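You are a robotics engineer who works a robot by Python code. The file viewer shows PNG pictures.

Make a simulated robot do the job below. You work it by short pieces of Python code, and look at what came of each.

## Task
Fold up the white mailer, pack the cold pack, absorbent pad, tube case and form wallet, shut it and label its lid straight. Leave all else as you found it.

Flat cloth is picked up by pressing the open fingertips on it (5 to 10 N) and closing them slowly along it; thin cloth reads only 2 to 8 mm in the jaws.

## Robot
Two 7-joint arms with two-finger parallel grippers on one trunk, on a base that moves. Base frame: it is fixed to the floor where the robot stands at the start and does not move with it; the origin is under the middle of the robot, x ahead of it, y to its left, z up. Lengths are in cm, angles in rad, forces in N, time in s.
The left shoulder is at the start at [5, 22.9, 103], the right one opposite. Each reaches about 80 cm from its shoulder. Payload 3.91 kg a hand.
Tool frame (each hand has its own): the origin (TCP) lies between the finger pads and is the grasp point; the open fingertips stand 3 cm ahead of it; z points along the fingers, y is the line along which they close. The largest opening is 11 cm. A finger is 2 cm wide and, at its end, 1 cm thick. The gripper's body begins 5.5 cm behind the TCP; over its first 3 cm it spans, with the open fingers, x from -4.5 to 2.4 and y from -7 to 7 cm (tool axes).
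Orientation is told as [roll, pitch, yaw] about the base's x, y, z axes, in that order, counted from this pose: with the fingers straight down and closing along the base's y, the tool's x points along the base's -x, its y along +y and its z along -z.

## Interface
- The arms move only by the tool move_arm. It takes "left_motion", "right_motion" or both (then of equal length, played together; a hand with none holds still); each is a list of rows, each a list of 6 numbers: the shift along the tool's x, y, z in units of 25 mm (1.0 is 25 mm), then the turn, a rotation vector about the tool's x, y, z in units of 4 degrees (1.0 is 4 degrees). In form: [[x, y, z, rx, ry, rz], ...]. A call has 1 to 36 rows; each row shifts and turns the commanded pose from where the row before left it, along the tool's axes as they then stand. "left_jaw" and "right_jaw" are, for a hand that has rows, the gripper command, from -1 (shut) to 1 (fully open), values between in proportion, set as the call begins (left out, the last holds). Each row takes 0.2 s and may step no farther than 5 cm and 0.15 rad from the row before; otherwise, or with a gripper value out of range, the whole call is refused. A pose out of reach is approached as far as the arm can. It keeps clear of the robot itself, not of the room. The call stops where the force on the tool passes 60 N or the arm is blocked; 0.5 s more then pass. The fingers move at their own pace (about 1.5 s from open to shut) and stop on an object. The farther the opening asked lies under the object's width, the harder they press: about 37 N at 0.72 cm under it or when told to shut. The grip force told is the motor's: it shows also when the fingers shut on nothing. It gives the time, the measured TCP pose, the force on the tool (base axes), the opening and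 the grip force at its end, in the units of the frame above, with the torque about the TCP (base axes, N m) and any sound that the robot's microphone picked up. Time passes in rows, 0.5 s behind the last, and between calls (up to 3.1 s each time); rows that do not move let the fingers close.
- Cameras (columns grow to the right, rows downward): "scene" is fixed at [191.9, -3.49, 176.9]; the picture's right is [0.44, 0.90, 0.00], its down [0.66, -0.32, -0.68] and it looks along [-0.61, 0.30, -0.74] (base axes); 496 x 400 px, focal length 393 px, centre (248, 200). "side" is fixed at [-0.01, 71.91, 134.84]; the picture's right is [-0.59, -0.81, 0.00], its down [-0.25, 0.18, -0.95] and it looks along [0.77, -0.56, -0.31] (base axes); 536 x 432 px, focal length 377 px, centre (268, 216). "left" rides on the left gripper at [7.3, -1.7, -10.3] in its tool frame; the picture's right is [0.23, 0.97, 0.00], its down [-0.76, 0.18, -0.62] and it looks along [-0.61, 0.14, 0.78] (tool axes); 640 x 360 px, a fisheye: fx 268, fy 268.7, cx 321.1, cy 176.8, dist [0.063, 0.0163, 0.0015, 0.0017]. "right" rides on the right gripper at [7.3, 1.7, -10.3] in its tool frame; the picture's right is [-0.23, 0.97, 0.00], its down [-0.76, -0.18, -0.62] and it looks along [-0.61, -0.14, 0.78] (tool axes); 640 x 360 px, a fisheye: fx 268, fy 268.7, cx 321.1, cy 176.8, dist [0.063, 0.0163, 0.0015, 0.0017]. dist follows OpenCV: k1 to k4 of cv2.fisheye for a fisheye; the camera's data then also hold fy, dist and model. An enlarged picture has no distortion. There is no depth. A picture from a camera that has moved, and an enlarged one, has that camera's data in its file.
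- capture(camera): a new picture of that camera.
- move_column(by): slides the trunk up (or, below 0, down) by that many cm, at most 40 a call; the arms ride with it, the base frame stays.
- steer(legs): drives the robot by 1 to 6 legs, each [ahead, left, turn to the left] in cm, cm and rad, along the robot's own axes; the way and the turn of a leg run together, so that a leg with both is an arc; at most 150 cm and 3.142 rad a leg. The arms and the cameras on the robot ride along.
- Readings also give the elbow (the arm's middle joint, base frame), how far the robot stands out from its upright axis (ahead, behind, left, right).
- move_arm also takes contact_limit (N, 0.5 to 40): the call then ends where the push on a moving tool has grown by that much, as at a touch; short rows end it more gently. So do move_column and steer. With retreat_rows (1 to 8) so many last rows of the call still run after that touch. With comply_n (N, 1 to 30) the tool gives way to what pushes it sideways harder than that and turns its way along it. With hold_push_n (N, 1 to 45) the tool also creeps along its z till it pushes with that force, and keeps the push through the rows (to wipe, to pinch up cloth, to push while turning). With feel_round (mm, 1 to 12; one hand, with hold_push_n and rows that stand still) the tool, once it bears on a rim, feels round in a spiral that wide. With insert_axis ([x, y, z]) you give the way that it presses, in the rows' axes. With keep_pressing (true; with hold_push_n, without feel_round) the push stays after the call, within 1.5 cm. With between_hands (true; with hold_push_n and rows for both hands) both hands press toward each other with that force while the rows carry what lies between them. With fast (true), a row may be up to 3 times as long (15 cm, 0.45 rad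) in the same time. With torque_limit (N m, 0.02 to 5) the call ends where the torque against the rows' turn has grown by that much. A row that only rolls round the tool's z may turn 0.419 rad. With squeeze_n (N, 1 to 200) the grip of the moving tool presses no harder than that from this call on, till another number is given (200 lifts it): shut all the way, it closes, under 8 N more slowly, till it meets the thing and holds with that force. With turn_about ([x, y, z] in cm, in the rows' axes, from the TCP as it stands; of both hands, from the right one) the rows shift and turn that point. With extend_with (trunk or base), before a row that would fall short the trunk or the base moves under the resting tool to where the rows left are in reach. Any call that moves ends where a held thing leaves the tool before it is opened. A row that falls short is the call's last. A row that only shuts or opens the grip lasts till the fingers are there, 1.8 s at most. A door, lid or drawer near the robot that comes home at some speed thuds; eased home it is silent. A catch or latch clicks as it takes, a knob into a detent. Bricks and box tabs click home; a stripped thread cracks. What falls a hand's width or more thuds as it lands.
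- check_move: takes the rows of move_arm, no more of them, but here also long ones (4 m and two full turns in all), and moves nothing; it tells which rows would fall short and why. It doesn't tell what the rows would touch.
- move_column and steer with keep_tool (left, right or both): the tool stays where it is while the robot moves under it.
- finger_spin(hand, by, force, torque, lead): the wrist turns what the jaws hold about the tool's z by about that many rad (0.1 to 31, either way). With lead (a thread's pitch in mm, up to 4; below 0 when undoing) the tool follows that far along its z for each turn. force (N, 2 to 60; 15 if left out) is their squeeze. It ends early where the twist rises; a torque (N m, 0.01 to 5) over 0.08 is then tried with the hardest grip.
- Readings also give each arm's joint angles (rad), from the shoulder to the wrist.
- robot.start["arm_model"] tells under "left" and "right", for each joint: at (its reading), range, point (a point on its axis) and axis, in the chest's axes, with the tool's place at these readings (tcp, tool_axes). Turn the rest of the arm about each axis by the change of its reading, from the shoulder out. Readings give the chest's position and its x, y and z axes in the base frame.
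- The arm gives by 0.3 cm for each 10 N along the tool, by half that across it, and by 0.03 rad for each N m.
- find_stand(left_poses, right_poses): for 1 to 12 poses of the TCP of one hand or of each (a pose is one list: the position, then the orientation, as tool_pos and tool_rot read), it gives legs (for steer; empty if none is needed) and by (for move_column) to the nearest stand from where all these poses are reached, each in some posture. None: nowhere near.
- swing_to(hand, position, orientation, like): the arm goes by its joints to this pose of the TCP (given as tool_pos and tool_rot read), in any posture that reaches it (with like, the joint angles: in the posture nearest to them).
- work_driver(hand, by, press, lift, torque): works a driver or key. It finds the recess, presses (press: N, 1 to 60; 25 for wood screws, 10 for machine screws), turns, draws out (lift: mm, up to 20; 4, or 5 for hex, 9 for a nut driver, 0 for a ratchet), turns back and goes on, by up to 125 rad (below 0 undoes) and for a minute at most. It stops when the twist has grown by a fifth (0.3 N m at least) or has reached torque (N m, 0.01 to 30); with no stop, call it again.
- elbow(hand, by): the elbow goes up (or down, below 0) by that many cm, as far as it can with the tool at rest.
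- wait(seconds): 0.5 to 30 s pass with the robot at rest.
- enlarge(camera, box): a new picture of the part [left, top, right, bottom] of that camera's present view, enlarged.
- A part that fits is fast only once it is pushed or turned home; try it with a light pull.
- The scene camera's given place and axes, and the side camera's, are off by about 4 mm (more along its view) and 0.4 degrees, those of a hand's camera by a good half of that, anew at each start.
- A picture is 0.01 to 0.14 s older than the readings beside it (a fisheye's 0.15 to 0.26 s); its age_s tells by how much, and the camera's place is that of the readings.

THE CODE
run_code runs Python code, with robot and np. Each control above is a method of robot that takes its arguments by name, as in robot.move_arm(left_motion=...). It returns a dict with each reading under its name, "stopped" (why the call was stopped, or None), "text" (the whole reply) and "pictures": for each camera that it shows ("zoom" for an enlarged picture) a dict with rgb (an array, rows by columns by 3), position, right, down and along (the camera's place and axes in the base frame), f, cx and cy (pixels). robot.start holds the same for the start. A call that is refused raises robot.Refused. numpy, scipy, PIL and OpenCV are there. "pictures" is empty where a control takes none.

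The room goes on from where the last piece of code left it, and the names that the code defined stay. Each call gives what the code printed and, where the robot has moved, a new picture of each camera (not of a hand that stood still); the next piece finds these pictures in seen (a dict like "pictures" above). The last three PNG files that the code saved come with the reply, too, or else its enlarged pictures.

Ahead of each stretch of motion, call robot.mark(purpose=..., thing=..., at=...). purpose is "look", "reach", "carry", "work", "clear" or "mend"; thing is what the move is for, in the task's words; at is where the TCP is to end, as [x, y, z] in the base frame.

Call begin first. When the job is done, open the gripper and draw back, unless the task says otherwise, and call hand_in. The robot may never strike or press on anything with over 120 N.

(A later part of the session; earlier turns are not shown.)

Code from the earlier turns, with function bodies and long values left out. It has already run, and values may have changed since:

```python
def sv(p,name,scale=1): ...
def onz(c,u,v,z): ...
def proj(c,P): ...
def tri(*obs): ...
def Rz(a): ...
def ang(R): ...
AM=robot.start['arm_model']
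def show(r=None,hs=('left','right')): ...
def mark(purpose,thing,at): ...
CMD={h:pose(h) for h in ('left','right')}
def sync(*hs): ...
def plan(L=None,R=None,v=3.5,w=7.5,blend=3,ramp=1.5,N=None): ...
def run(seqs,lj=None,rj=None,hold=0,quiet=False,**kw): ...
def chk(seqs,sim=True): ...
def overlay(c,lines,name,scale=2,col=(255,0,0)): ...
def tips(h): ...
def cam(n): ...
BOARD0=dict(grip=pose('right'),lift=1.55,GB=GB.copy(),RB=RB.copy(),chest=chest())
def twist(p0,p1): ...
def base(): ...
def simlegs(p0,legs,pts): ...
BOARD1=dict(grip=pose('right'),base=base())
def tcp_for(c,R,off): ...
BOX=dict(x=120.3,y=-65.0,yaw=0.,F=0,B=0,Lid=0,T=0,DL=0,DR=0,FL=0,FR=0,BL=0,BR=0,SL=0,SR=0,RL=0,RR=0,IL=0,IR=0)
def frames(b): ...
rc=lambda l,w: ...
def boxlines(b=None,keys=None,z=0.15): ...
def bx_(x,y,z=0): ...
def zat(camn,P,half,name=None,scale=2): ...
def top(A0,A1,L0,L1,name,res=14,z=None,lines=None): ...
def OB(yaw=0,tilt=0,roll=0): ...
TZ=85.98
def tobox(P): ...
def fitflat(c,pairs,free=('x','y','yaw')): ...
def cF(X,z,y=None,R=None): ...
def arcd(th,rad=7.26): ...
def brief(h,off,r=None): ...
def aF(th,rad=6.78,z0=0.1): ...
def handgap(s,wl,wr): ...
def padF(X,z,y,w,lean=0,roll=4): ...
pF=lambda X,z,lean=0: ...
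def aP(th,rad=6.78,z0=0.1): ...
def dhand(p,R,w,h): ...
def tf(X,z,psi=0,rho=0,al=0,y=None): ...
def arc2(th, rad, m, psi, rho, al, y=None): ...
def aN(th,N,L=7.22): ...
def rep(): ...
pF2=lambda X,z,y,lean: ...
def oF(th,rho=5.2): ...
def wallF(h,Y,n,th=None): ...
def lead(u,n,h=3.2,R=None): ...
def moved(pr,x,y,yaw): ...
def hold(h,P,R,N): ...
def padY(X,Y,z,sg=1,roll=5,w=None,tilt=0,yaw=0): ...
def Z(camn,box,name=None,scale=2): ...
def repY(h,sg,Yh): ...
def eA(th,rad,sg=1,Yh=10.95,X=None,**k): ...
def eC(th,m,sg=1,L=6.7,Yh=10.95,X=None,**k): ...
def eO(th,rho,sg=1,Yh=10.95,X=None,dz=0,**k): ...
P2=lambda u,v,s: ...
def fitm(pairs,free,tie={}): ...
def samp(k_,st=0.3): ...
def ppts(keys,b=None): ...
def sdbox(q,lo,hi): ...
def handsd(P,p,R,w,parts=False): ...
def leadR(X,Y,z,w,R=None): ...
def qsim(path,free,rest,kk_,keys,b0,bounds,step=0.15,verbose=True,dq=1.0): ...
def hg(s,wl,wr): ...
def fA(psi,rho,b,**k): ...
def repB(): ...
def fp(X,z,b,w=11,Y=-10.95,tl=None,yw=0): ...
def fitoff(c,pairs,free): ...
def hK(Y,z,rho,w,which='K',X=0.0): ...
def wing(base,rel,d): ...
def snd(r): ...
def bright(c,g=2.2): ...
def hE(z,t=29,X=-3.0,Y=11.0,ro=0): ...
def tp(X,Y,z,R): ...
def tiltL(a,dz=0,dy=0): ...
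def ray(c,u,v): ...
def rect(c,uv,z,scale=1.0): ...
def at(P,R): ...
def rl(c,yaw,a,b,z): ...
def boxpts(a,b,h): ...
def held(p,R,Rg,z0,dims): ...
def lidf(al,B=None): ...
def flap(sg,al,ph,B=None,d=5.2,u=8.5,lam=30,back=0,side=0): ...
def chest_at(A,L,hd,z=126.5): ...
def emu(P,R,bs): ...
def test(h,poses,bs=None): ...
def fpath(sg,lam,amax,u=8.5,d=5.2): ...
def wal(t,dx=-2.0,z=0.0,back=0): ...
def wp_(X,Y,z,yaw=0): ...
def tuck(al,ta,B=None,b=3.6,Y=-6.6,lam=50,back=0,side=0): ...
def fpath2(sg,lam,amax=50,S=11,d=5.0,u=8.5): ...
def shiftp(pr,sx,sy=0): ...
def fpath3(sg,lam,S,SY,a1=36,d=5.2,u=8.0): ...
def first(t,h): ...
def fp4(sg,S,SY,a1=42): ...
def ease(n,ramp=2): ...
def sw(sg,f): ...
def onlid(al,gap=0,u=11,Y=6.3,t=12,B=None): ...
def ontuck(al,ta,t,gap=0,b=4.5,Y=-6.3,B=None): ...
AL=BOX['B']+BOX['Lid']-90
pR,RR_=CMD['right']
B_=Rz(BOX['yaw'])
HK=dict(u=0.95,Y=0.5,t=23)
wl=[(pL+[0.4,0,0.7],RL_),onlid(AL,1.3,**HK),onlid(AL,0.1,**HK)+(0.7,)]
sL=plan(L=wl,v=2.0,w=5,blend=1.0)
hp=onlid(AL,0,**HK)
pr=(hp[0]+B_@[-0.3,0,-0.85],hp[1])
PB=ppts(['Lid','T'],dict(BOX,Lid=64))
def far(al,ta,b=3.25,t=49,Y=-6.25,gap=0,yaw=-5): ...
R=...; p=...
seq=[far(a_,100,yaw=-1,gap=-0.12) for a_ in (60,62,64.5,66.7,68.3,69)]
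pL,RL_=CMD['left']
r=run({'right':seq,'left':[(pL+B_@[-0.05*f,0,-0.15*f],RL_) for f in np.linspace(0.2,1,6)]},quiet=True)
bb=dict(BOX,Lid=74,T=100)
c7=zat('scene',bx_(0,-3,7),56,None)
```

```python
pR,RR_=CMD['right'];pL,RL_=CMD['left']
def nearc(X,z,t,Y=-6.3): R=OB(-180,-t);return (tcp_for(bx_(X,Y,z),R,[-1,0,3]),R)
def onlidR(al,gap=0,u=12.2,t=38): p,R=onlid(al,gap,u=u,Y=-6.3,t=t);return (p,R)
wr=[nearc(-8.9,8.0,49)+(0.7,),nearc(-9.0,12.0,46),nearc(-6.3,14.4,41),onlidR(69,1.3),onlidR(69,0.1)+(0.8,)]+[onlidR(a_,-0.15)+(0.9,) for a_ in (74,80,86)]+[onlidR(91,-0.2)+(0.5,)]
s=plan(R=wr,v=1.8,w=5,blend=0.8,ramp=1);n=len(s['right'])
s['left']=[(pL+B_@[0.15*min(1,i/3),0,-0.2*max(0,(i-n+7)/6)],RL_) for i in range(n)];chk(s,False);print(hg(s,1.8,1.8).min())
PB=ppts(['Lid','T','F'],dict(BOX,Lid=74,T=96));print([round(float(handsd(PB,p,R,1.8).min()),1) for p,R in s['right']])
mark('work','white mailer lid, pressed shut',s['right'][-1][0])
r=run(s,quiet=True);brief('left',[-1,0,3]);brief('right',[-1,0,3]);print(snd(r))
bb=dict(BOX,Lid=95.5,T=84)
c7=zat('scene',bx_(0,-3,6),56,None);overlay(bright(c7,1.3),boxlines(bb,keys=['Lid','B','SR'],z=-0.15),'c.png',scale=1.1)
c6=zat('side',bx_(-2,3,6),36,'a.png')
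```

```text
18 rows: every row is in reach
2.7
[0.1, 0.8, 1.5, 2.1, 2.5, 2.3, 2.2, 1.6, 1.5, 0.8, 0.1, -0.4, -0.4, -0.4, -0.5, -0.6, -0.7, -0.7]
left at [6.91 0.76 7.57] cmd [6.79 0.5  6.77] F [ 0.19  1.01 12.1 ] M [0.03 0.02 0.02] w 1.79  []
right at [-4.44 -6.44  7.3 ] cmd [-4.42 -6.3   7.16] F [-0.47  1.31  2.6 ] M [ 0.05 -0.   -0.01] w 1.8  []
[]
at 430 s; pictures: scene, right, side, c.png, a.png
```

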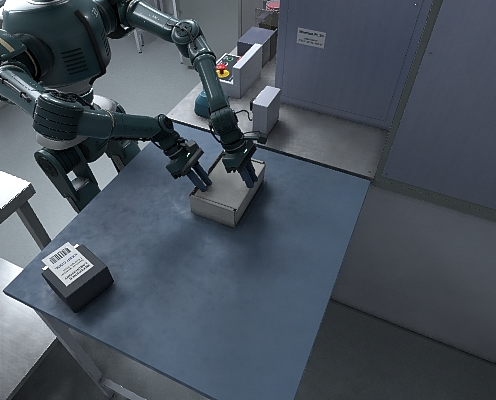

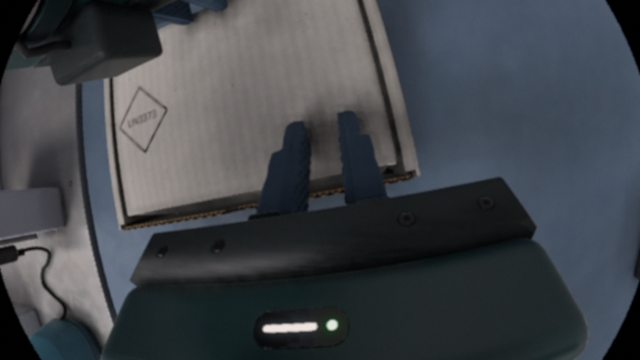

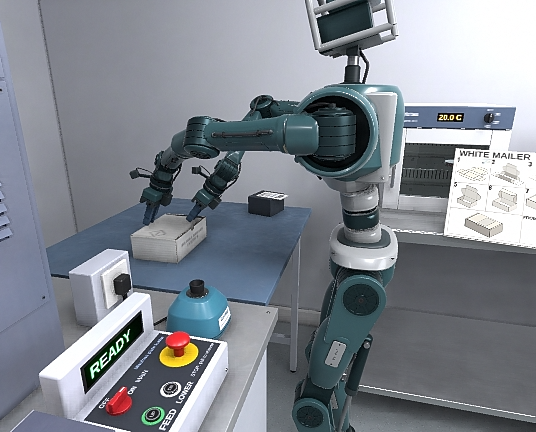

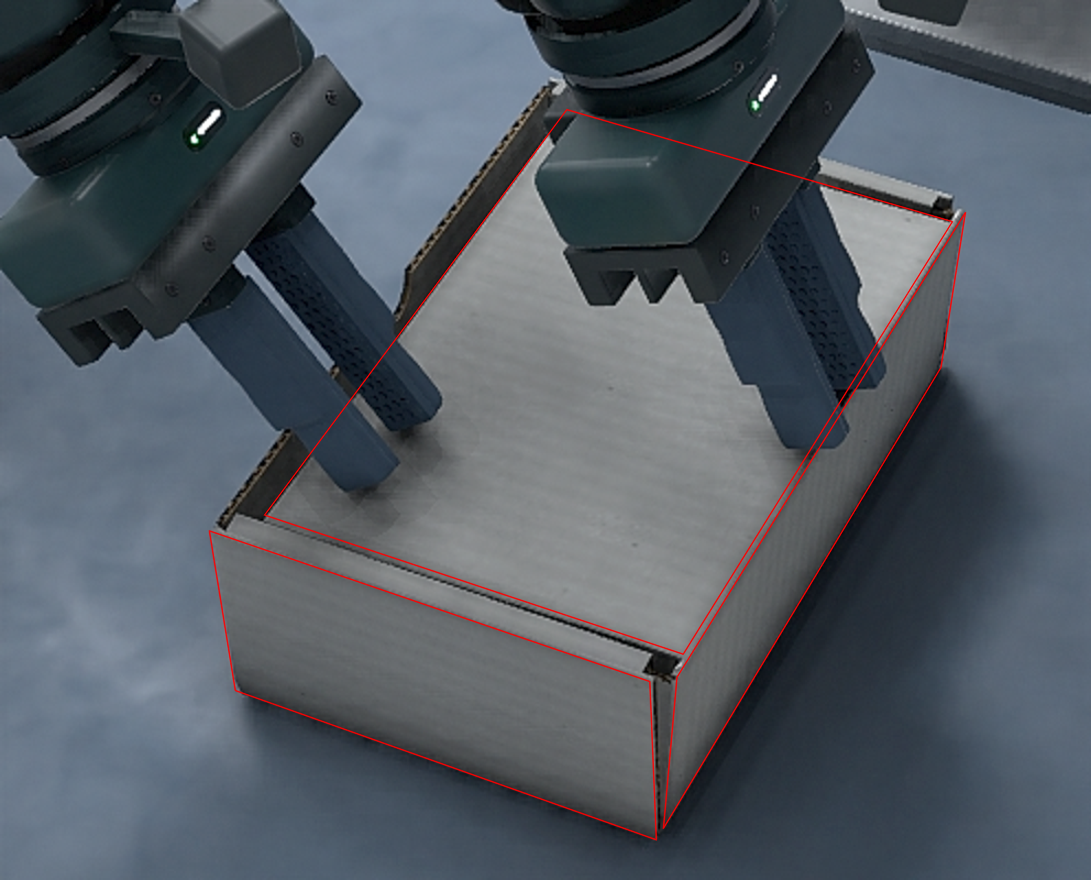

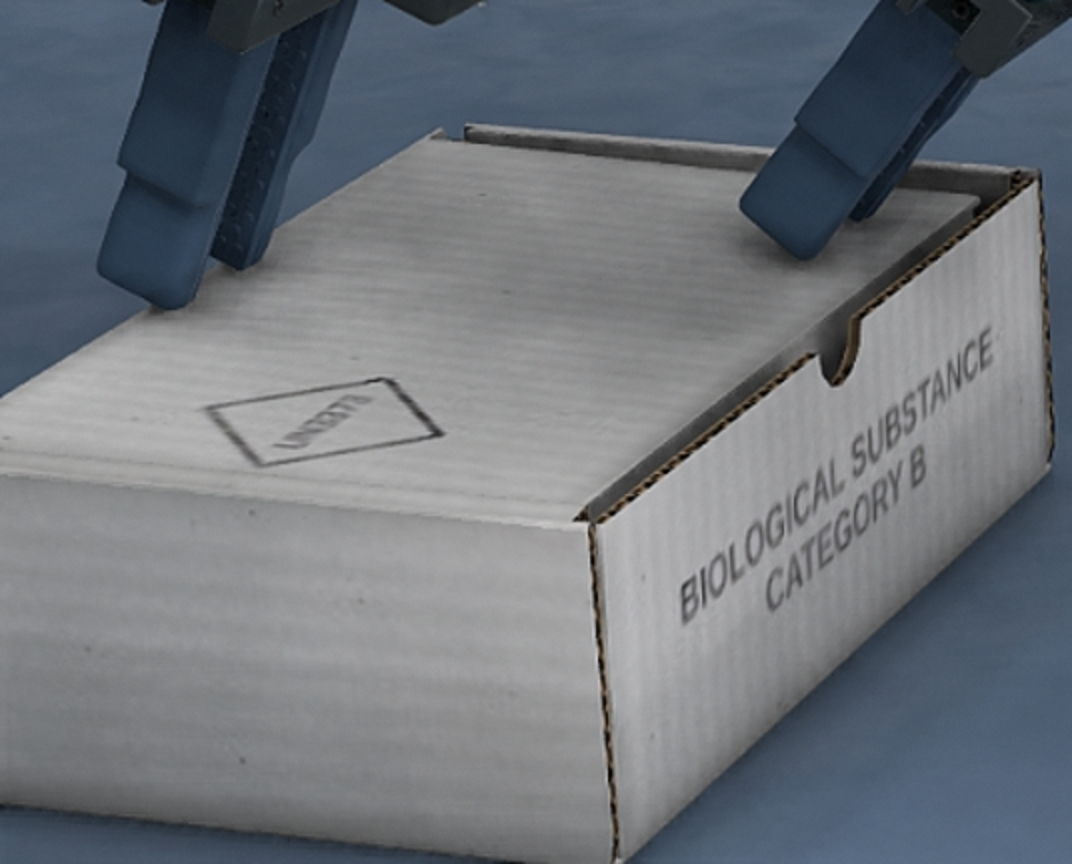

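```python
pR,RR_=CMD['right'];pL,RL_=CMD['left']
sL=[(pL+B_@[x,0,z],RL_) for x,z in ((-0.2,-0.4),(-0.55,-0.6),(-0.95,-0.65),(-1.3,-0.65))]
sR=[(pR+B_@[x,0,0],RR_) for x in (0,-0.2,-0.45,-0.7)]
mark('work','white mailer lid, pressed shut',sR[-1][0])
r=run({'left':sL,'right':sR},quiet=True);brief('left',[-1,0,3]);brief('right',[-1,0,3]);print(snd(r))
c7=zat('scene',bx_(0,-3,6),56,None);overlay(bright(c7,1.3),boxlines(dict(BOX,B=90,Lid=91),keys=['Lid','B','SR'],z=-0.15),'c.png',scale=1.1)
cD=zat('scene',[83.5,-93,93.6],52,'a.png')
```

```text
left at [6.21 0.67 7.6 ] cmd [5.49 0.5  6.12] F [ 7.07  1.13 22.4 ] M [ 0.06 -0.34 -0.03] w 1.79  []
right at [-5.31 -6.4   7.13] cmd [-5.12 -6.3   7.16] F [-2.14  0.09  1.2 ] M [ 0.04 -0.02  0.02] w 1.8  []
[]
at 431 s; pictures: scene, right, left, side, c.png, a.png
```

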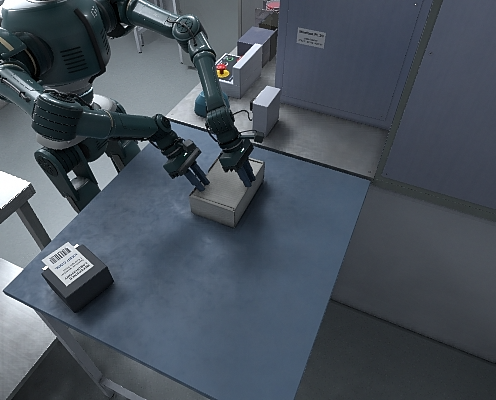

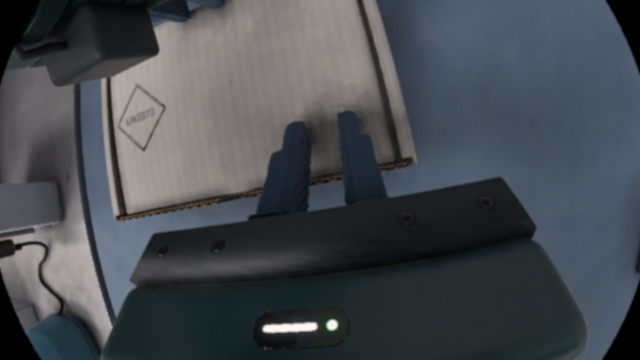

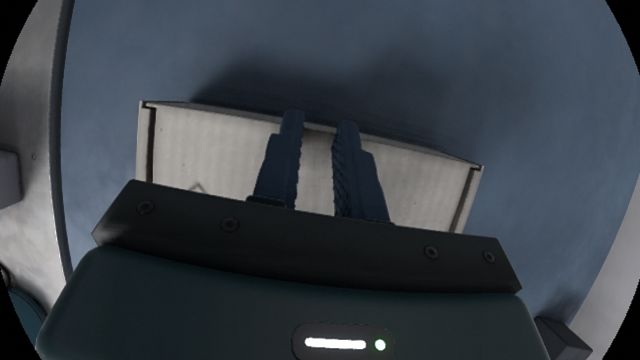

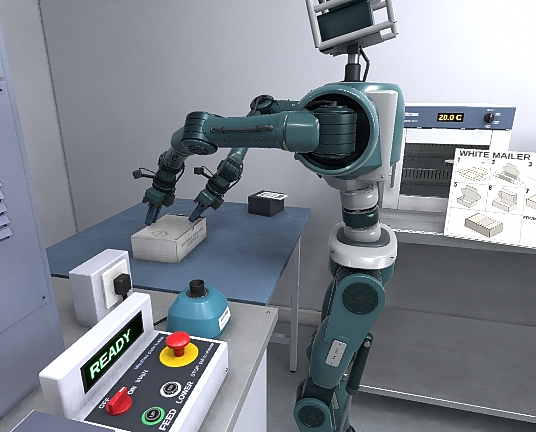

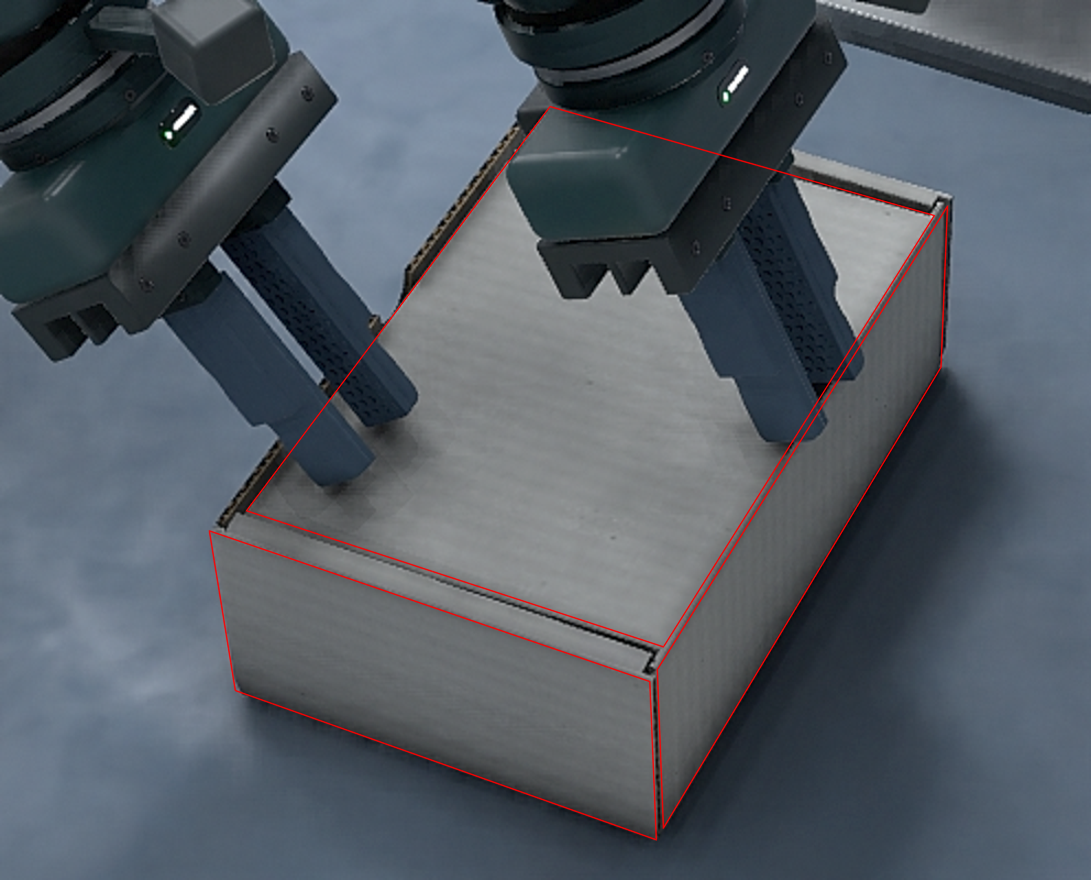

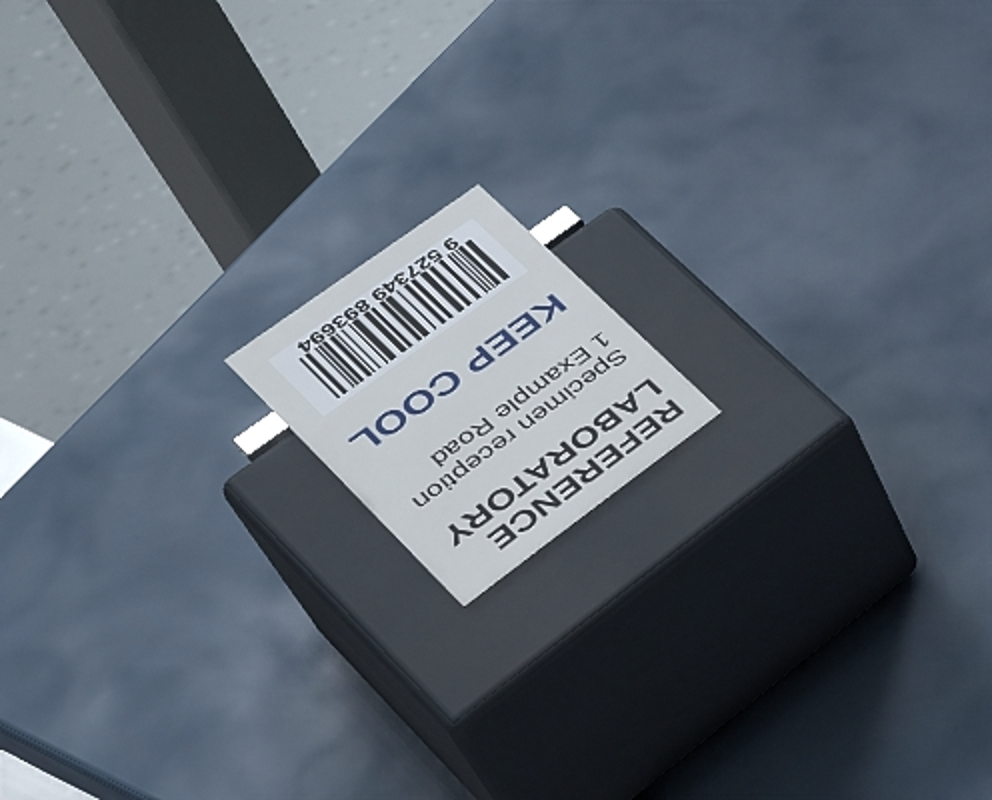

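```python
import inspect
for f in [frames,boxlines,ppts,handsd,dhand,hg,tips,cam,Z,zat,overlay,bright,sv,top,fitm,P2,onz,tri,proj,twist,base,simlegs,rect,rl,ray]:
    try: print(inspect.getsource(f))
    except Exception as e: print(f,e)
print(BOX); print(BOARD0); print(BOARD1)
show()
sv(cam('scene')['rgb'],'a.png') if False else None
```

```text
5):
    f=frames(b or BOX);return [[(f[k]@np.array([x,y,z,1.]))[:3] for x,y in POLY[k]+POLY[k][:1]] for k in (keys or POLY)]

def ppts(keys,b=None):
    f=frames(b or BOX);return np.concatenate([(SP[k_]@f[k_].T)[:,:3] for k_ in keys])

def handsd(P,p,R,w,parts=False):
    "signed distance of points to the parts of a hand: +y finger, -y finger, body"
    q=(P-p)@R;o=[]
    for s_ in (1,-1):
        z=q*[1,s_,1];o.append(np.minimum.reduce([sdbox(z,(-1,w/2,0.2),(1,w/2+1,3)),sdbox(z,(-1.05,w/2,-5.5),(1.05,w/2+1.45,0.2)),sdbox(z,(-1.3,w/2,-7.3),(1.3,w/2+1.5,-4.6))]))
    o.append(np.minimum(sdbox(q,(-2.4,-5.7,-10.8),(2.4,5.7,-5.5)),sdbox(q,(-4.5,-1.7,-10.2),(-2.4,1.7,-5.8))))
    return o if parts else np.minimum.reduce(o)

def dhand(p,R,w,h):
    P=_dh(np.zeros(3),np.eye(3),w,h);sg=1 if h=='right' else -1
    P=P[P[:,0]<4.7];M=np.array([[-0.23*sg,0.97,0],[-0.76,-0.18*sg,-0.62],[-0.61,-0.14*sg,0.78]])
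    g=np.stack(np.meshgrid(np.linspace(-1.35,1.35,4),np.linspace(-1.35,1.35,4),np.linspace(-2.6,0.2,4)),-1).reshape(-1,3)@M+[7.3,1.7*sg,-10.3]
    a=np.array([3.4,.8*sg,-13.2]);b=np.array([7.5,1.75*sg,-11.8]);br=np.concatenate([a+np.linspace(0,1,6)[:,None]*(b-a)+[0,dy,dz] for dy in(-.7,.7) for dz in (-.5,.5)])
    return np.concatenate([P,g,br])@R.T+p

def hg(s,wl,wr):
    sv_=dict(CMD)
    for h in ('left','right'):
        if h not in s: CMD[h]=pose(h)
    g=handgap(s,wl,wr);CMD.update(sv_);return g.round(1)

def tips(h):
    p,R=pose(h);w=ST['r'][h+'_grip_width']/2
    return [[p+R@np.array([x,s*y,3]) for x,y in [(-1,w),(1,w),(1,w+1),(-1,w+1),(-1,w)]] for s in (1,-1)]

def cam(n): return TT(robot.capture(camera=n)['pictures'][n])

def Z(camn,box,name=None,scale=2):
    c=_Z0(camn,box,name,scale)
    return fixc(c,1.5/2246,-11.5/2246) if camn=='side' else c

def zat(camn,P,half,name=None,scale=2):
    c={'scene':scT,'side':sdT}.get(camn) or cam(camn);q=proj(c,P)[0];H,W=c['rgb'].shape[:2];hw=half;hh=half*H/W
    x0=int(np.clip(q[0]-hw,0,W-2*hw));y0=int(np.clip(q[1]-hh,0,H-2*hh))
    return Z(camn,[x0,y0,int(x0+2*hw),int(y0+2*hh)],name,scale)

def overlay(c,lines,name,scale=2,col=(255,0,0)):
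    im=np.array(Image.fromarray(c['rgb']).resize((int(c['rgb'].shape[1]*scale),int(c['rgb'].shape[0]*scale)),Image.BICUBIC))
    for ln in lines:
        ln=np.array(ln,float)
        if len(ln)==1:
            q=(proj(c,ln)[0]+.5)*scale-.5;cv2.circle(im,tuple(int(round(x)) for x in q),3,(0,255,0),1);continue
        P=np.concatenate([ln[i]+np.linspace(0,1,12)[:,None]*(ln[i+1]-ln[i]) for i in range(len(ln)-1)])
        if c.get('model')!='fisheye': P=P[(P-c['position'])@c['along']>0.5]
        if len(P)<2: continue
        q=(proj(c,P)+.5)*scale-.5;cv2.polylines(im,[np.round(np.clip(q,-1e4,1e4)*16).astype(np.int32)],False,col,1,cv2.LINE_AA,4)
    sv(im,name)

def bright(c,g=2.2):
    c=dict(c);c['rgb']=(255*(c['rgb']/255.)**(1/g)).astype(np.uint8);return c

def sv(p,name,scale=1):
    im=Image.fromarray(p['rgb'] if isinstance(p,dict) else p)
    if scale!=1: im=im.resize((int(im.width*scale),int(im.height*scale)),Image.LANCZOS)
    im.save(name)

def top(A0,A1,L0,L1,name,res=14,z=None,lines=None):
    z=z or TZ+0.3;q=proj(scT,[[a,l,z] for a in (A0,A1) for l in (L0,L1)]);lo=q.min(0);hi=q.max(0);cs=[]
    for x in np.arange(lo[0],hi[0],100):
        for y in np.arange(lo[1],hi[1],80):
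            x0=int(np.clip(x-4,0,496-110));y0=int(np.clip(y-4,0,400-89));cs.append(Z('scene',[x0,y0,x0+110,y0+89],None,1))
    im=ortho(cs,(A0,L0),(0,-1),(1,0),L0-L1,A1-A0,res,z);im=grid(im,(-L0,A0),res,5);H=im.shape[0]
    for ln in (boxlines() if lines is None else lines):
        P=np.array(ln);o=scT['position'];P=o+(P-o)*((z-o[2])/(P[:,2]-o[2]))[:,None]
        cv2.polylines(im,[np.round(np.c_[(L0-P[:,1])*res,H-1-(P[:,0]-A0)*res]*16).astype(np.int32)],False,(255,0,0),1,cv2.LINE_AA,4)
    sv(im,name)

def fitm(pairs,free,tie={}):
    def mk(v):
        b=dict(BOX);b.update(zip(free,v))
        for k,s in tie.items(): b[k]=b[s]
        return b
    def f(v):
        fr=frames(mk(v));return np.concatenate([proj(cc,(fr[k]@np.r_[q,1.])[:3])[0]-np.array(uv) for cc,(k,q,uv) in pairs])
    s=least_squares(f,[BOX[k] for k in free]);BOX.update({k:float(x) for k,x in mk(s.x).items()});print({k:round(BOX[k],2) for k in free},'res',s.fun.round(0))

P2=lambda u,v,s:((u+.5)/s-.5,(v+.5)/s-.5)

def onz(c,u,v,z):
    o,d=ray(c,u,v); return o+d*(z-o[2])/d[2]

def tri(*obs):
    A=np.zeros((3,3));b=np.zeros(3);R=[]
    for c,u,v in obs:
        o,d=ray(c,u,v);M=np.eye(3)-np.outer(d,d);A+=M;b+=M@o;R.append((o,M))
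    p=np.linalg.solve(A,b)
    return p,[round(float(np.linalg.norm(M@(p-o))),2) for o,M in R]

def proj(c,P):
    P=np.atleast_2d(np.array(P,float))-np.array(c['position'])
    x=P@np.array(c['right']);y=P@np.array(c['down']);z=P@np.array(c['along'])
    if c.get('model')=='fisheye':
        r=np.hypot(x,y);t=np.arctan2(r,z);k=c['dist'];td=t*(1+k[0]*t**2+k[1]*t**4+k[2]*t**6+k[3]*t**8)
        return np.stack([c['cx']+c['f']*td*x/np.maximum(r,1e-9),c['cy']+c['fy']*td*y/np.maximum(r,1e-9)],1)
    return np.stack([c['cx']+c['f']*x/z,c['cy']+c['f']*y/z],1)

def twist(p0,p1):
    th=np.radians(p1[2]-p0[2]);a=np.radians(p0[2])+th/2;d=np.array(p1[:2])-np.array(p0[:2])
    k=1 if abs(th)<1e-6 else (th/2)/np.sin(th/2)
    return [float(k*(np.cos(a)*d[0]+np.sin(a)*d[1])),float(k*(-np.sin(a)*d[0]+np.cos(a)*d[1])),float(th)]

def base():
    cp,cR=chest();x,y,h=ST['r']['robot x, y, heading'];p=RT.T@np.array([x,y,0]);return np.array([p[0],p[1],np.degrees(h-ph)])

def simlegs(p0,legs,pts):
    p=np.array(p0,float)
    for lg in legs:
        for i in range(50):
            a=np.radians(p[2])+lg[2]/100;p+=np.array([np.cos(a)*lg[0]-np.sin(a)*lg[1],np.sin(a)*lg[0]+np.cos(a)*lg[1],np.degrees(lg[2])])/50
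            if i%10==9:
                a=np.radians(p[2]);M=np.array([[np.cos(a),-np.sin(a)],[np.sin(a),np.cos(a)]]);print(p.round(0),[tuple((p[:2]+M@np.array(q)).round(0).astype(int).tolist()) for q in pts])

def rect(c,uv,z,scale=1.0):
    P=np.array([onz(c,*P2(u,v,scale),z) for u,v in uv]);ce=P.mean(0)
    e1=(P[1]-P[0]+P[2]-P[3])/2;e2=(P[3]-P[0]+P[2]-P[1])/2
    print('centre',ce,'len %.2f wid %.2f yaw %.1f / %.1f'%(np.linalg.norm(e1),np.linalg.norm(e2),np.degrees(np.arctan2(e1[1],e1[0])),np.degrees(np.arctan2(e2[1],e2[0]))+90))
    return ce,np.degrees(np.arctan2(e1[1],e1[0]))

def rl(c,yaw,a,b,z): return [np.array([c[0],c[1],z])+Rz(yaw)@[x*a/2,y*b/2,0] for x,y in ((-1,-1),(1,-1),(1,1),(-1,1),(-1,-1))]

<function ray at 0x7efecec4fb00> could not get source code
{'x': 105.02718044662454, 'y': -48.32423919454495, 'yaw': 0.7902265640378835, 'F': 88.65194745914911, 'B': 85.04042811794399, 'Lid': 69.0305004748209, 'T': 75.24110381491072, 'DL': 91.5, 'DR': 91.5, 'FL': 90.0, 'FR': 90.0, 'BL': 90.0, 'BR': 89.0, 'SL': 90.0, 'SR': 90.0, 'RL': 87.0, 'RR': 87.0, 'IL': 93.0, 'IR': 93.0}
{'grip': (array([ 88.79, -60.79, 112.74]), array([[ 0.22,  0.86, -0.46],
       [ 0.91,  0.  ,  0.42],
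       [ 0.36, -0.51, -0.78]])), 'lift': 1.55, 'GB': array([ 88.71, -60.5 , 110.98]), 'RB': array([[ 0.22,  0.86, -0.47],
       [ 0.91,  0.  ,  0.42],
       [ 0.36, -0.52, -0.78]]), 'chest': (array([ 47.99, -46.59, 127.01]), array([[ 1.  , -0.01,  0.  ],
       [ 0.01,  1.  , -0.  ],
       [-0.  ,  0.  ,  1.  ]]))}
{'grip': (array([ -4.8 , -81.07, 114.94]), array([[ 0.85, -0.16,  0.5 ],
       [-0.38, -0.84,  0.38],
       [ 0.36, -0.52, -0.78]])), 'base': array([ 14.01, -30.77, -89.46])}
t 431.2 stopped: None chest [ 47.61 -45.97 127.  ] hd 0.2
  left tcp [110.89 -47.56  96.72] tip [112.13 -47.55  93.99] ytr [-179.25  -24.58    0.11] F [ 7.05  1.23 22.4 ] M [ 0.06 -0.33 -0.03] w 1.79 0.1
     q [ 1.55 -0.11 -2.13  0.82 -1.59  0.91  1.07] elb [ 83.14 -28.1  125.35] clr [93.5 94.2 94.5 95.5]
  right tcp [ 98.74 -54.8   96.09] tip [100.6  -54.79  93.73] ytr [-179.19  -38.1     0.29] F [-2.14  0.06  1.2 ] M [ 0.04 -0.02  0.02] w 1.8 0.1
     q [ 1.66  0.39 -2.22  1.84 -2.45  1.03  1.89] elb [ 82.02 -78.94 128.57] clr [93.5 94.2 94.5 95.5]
at 431 s; pictures: none, as the robot has not moved
```

```python
sv(cam('scene'),'a.png',2); sv(cam('side'),'b.png',2)
cD=zat('scene',[84,-93,93],45,'c.png',2)
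```

```text
at 431 s; pictures: a.png, b.png, c.png
```

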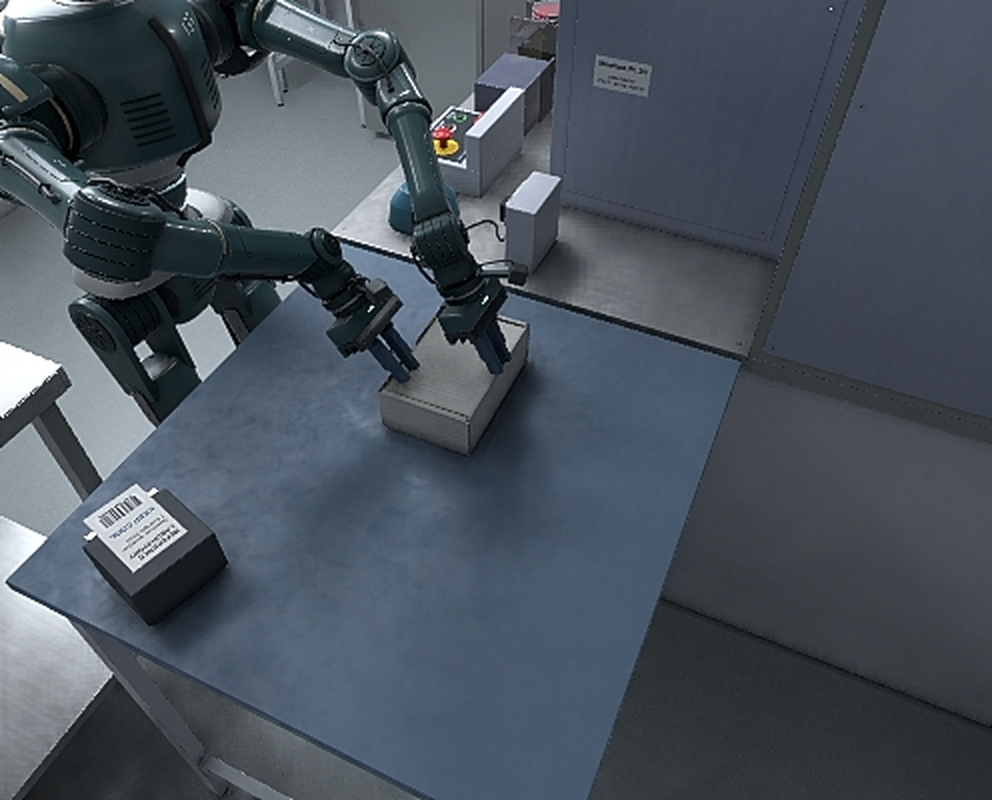

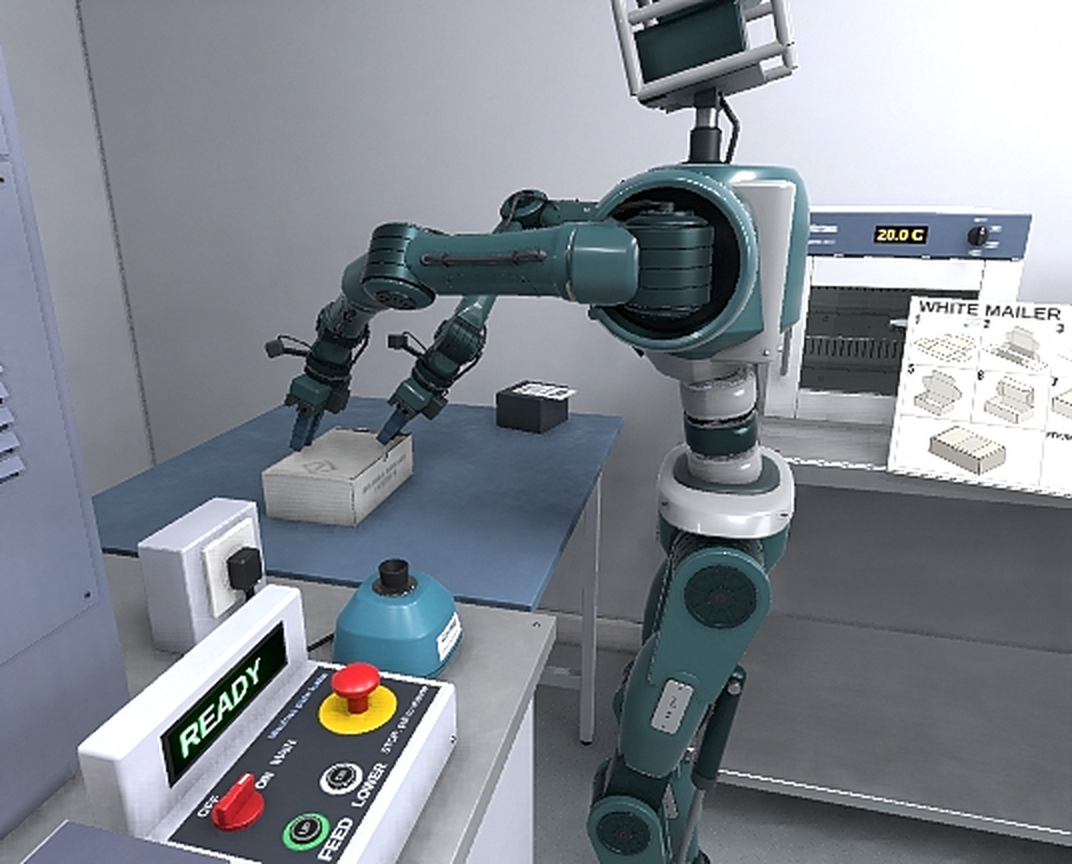

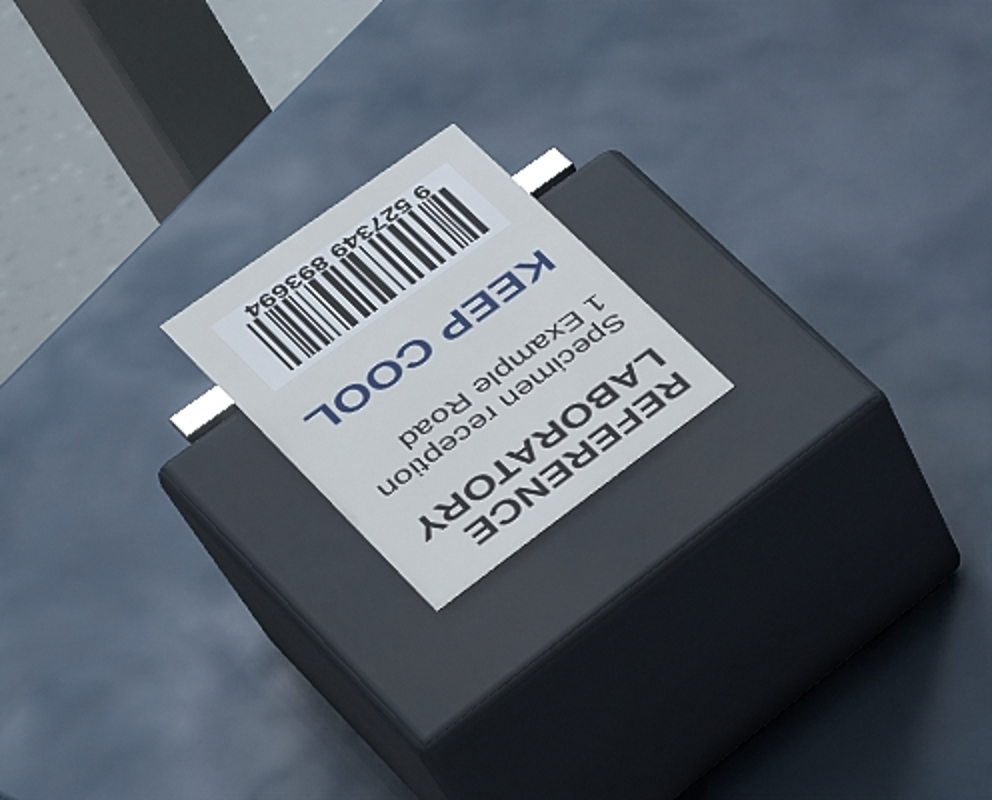

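```python
cB=Z('side',[440,195,536,272],'a.png',2)
cS=zat('side',[82,-92,92],32,'b.png',2)
cBx=zat('side',bx_(0,0,5),50,'c.png',2)
```

```text
at 431 s; pictures: a.png, b.png, c.png
```

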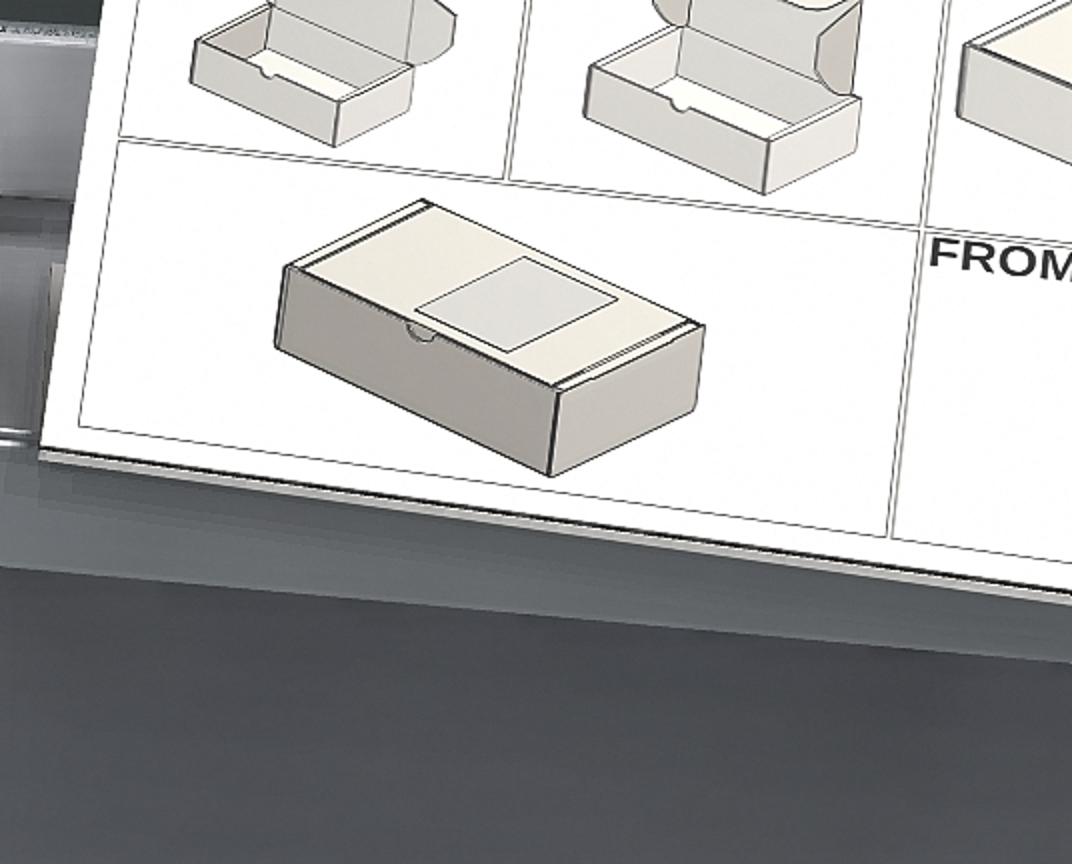

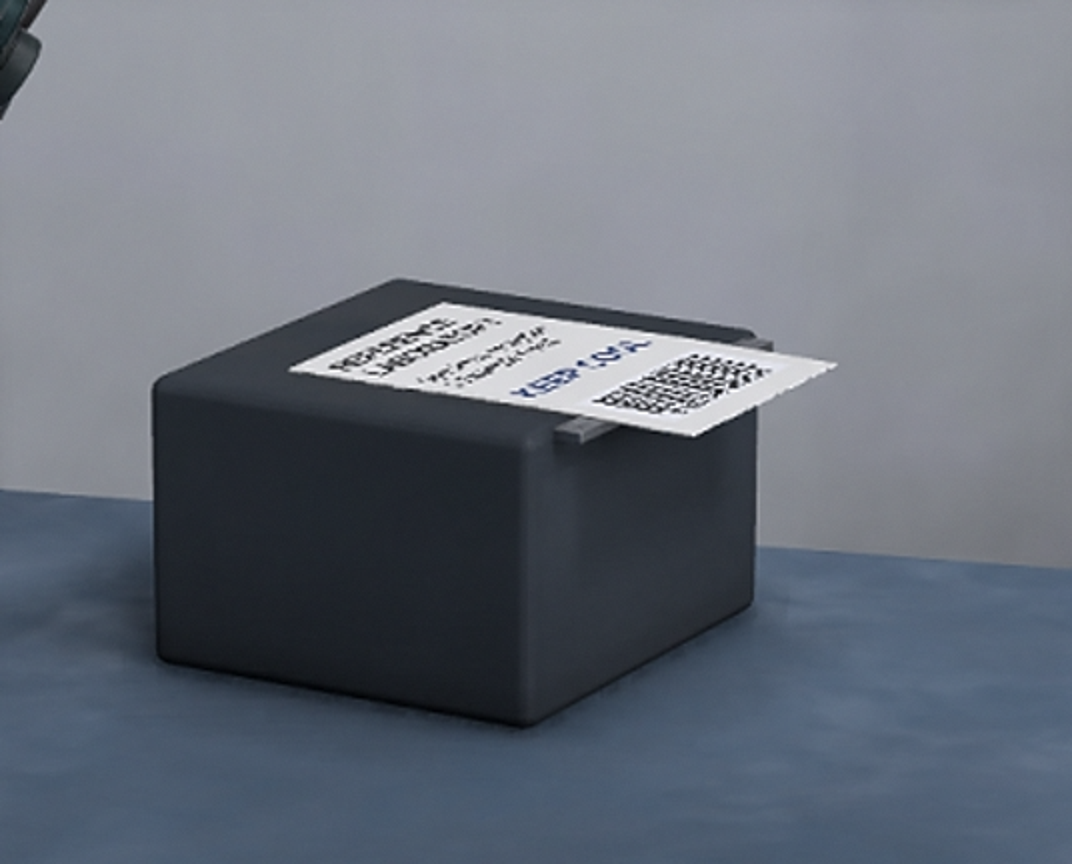

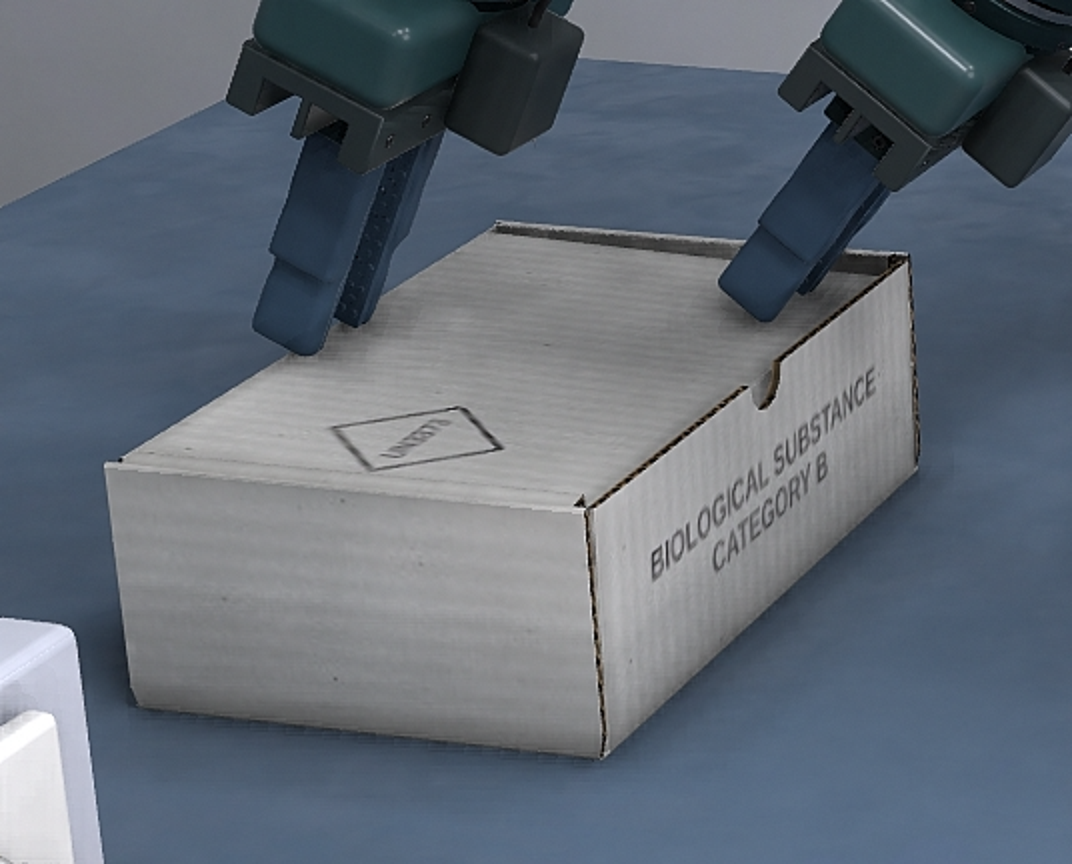

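```python
sc_=[(454,124),(160,327),(735,385),(437,611)]; sd_=[(694,436),(839,363),(289,369),(443,302)]
for a,b in zip(sc_,sd_):
    print(tri((cD,*P2(*a,2)),(cS,*P2(*b,2))))
for z in (93.3,93.6,93.9):
    P=np.array([onz(cD,*P2(*a,2),z) for a in sc_]);print(z,P.round(2).tolist(),np.linalg.norm(P[0]-P[1]),np.linalg.norm(P[2]-P[3]),np.linalg.norm(P[0]-P[2]),np.linalg.norm(P[1]-P[3]),np.degrees(np.arctan2(*(P[2]-P[0])[1::-1])),np.degrees(np.arctan2(*(P[3]-P[1])[1::-1])),np.degrees(np.arctan2(*(P[0]-P[1])[1::-1])))
# bar left end & dispenser bottom corner
print('bar',tri((cD,*P2(555,147,2)),(cS,*P2(579,434,2))),tri((cD,*P2(574,163,2)),(cS,*P2(555,431,2))))
print('foot',tri((cD,*P2(958,565,2)),(cS,*P2(158,660,2))), onz(cD,*P2(958,565,2),TZ), onz(cS,*P2(158,660,2),TZ),onz(cS,*P2(530,726,2),TZ),onz(cS,*P2(754,604,2),TZ))
print(np.array(AM['right']['range']), np.array(AM['left']['range']))
```

```text
(array([ 83.03, -90.54, 100.02]), [4.54, 4.54])
(array([ 82.28, -94.05, 100.19]), [4.46, 4.46])
(array([ 88.39, -91.77, 100.14]), [4.66, 4.66])
(array([ 87.64, -95.39, 100.23]), [4.55, 4.55])
93.3 [[71.29, -88.27, 93.3], [70.35, -92.03, 93.3], [77.13, -89.81, 93.3], [76.29, -93.71, 93.3]] 3.8827909005698023 3.9956209314316364 6.041031564787204 6.178536097431495 -14.77523876522494 -15.784742526135846 75.93641726280036
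93.6 [[71.56, -88.4, 93.6], [70.62, -92.15, 93.6], [77.38, -89.93, 93.6], [76.55, -93.82, 93.6]] 3.8688574404002956 3.9812825788069084 6.019353221851386 6.156364317177553 -14.775238765224907 -15.784742526136046 75.93641726280063
93.9 [[71.83, -88.52, 93.9], [70.9, -92.26, 93.9], [77.63, -90.05, 93.9], [76.8, -93.93, 93.9]] 3.8549239802307964 3.9669442261821355 5.9976748789155385 6.134192536923611 -14.775238765224948 -15.78474252613583 75.93641726280049
bar (array([ 84.32, -90.26, 100.02]), [4.62, 4.62]) (array([ 84.64, -90.32, 100.01]), [4.61, 4.61])
foot (array([ 89.56, -90.93,  96.55]), [4.94, 4.94]) [ 75.57 -87.79  85.98] [ 103.3  -118.53   85.98] [  96.83 -116.32   85.98] [  95.54 -123.96   85.98]
[[-1.15  2.97]
 [-0.4   2.57]
 [-2.57  2.57]
 [ 0.03  2.51]
 [-2.86  2.86]
 [-2.01  2.01]
 [-3.    3.  ]] [[-1.15  2.97]
 [-0.4   2.57]
 [-2.57  2.57]
 [ 0.03  2.51]
 [-2.86  2.86]
 [-2.01  2.01]
 [-3.    3.  ]]
at 431 s; pictures: none, as the robot has not moved
```

```python
print(cD['rgb'].shape,cS['rgb'].shape)
for a,b in zip(sc_,sd_):
    print(tri((cD,*a),(cS,*b)))
for z in (93.3,93.6,93.9):
    P=np.array([onz(cD,*a,z) for a in sc_]);print(z,P.round(2).tolist(),np.linalg.norm(P[0]-P[1]),np.linalg.norm(P[2]-P[3]),np.linalg.norm(P[0]-P[2]),np.linalg.norm(P[1]-P[3]),np.degrees(np.arctan2(*(P[2]-P[0])[1::-1])),np.degrees(np.arctan2(*(P[3]-P[1])[1::-1])),np.degrees(np.arctan2(*(P[0]-P[1])[1::-1])))
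print('bar',tri((cD,555,147),(cS,579,434)),tri((cD,574,163),(cS,555,431)))
print('foot',tri((cD,958,565),(cS,158,660)), onz(cD,958,565,TZ), onz(cS,158,660,TZ),onz(cS,530,726,TZ),onz(cS,754,604,TZ))
```

```text
(800, 992, 3) (864, 1072, 3)
(array([ 77.41, -87.32,  93.11]), [0.02, 0.02])
(array([ 75.35, -94.68,  93.13]), [0.02, 0.02])
(array([ 88.47, -90.38,  93.21]), [0.02, 0.02])
(array([ 86.44, -97.75,  93.21]), [0.0, 0.0])
93.3 [[77.59, -87.4, 93.3], [75.52, -94.73, 93.3], [88.55, -90.41, 93.3], [86.51, -97.78, 93.3]] 7.621552521384013 7.644277344746424 11.370638029941333 11.400921545851205 -15.36864956168865 -15.483542399653555 74.25843529264552
93.6 [[77.84, -87.53, 93.6], [75.78, -94.84, 93.6], [88.76, -90.53, 93.6], [86.72, -97.87, 93.6]] 7.594202452527383 7.616845727480595 11.329834304953494 11.360009147959392 -15.368649561688624 -15.483542399653517 74.25843529264543
93.9 [[78.08, -87.66, 93.9], [76.03, -94.94, 93.9], [88.97, -90.65, 93.9], [86.94, -97.96, 93.9]] 7.5668523836707315 7.589414110214749 11.28903057996567 11.319096750067585 -15.368649561688654 -15.483542399653548 74.25843529264552
bar (array([ 80.11, -86.83,  93.12]), [0.01, 0.01]) (array([ 80.78, -87.  ,  93.08]), [0.02, 0.02])
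foot (array([ 91.57, -89.18,  85.74]), [0.05, 0.05]) [ 91.67 -89.28  85.98] [ 91.37 -88.39  85.98] [ 81.04 -85.68  85.98] [ 77.87 -96.75  85.98]
at 431 s; pictures: none, as the robot has not moved
```

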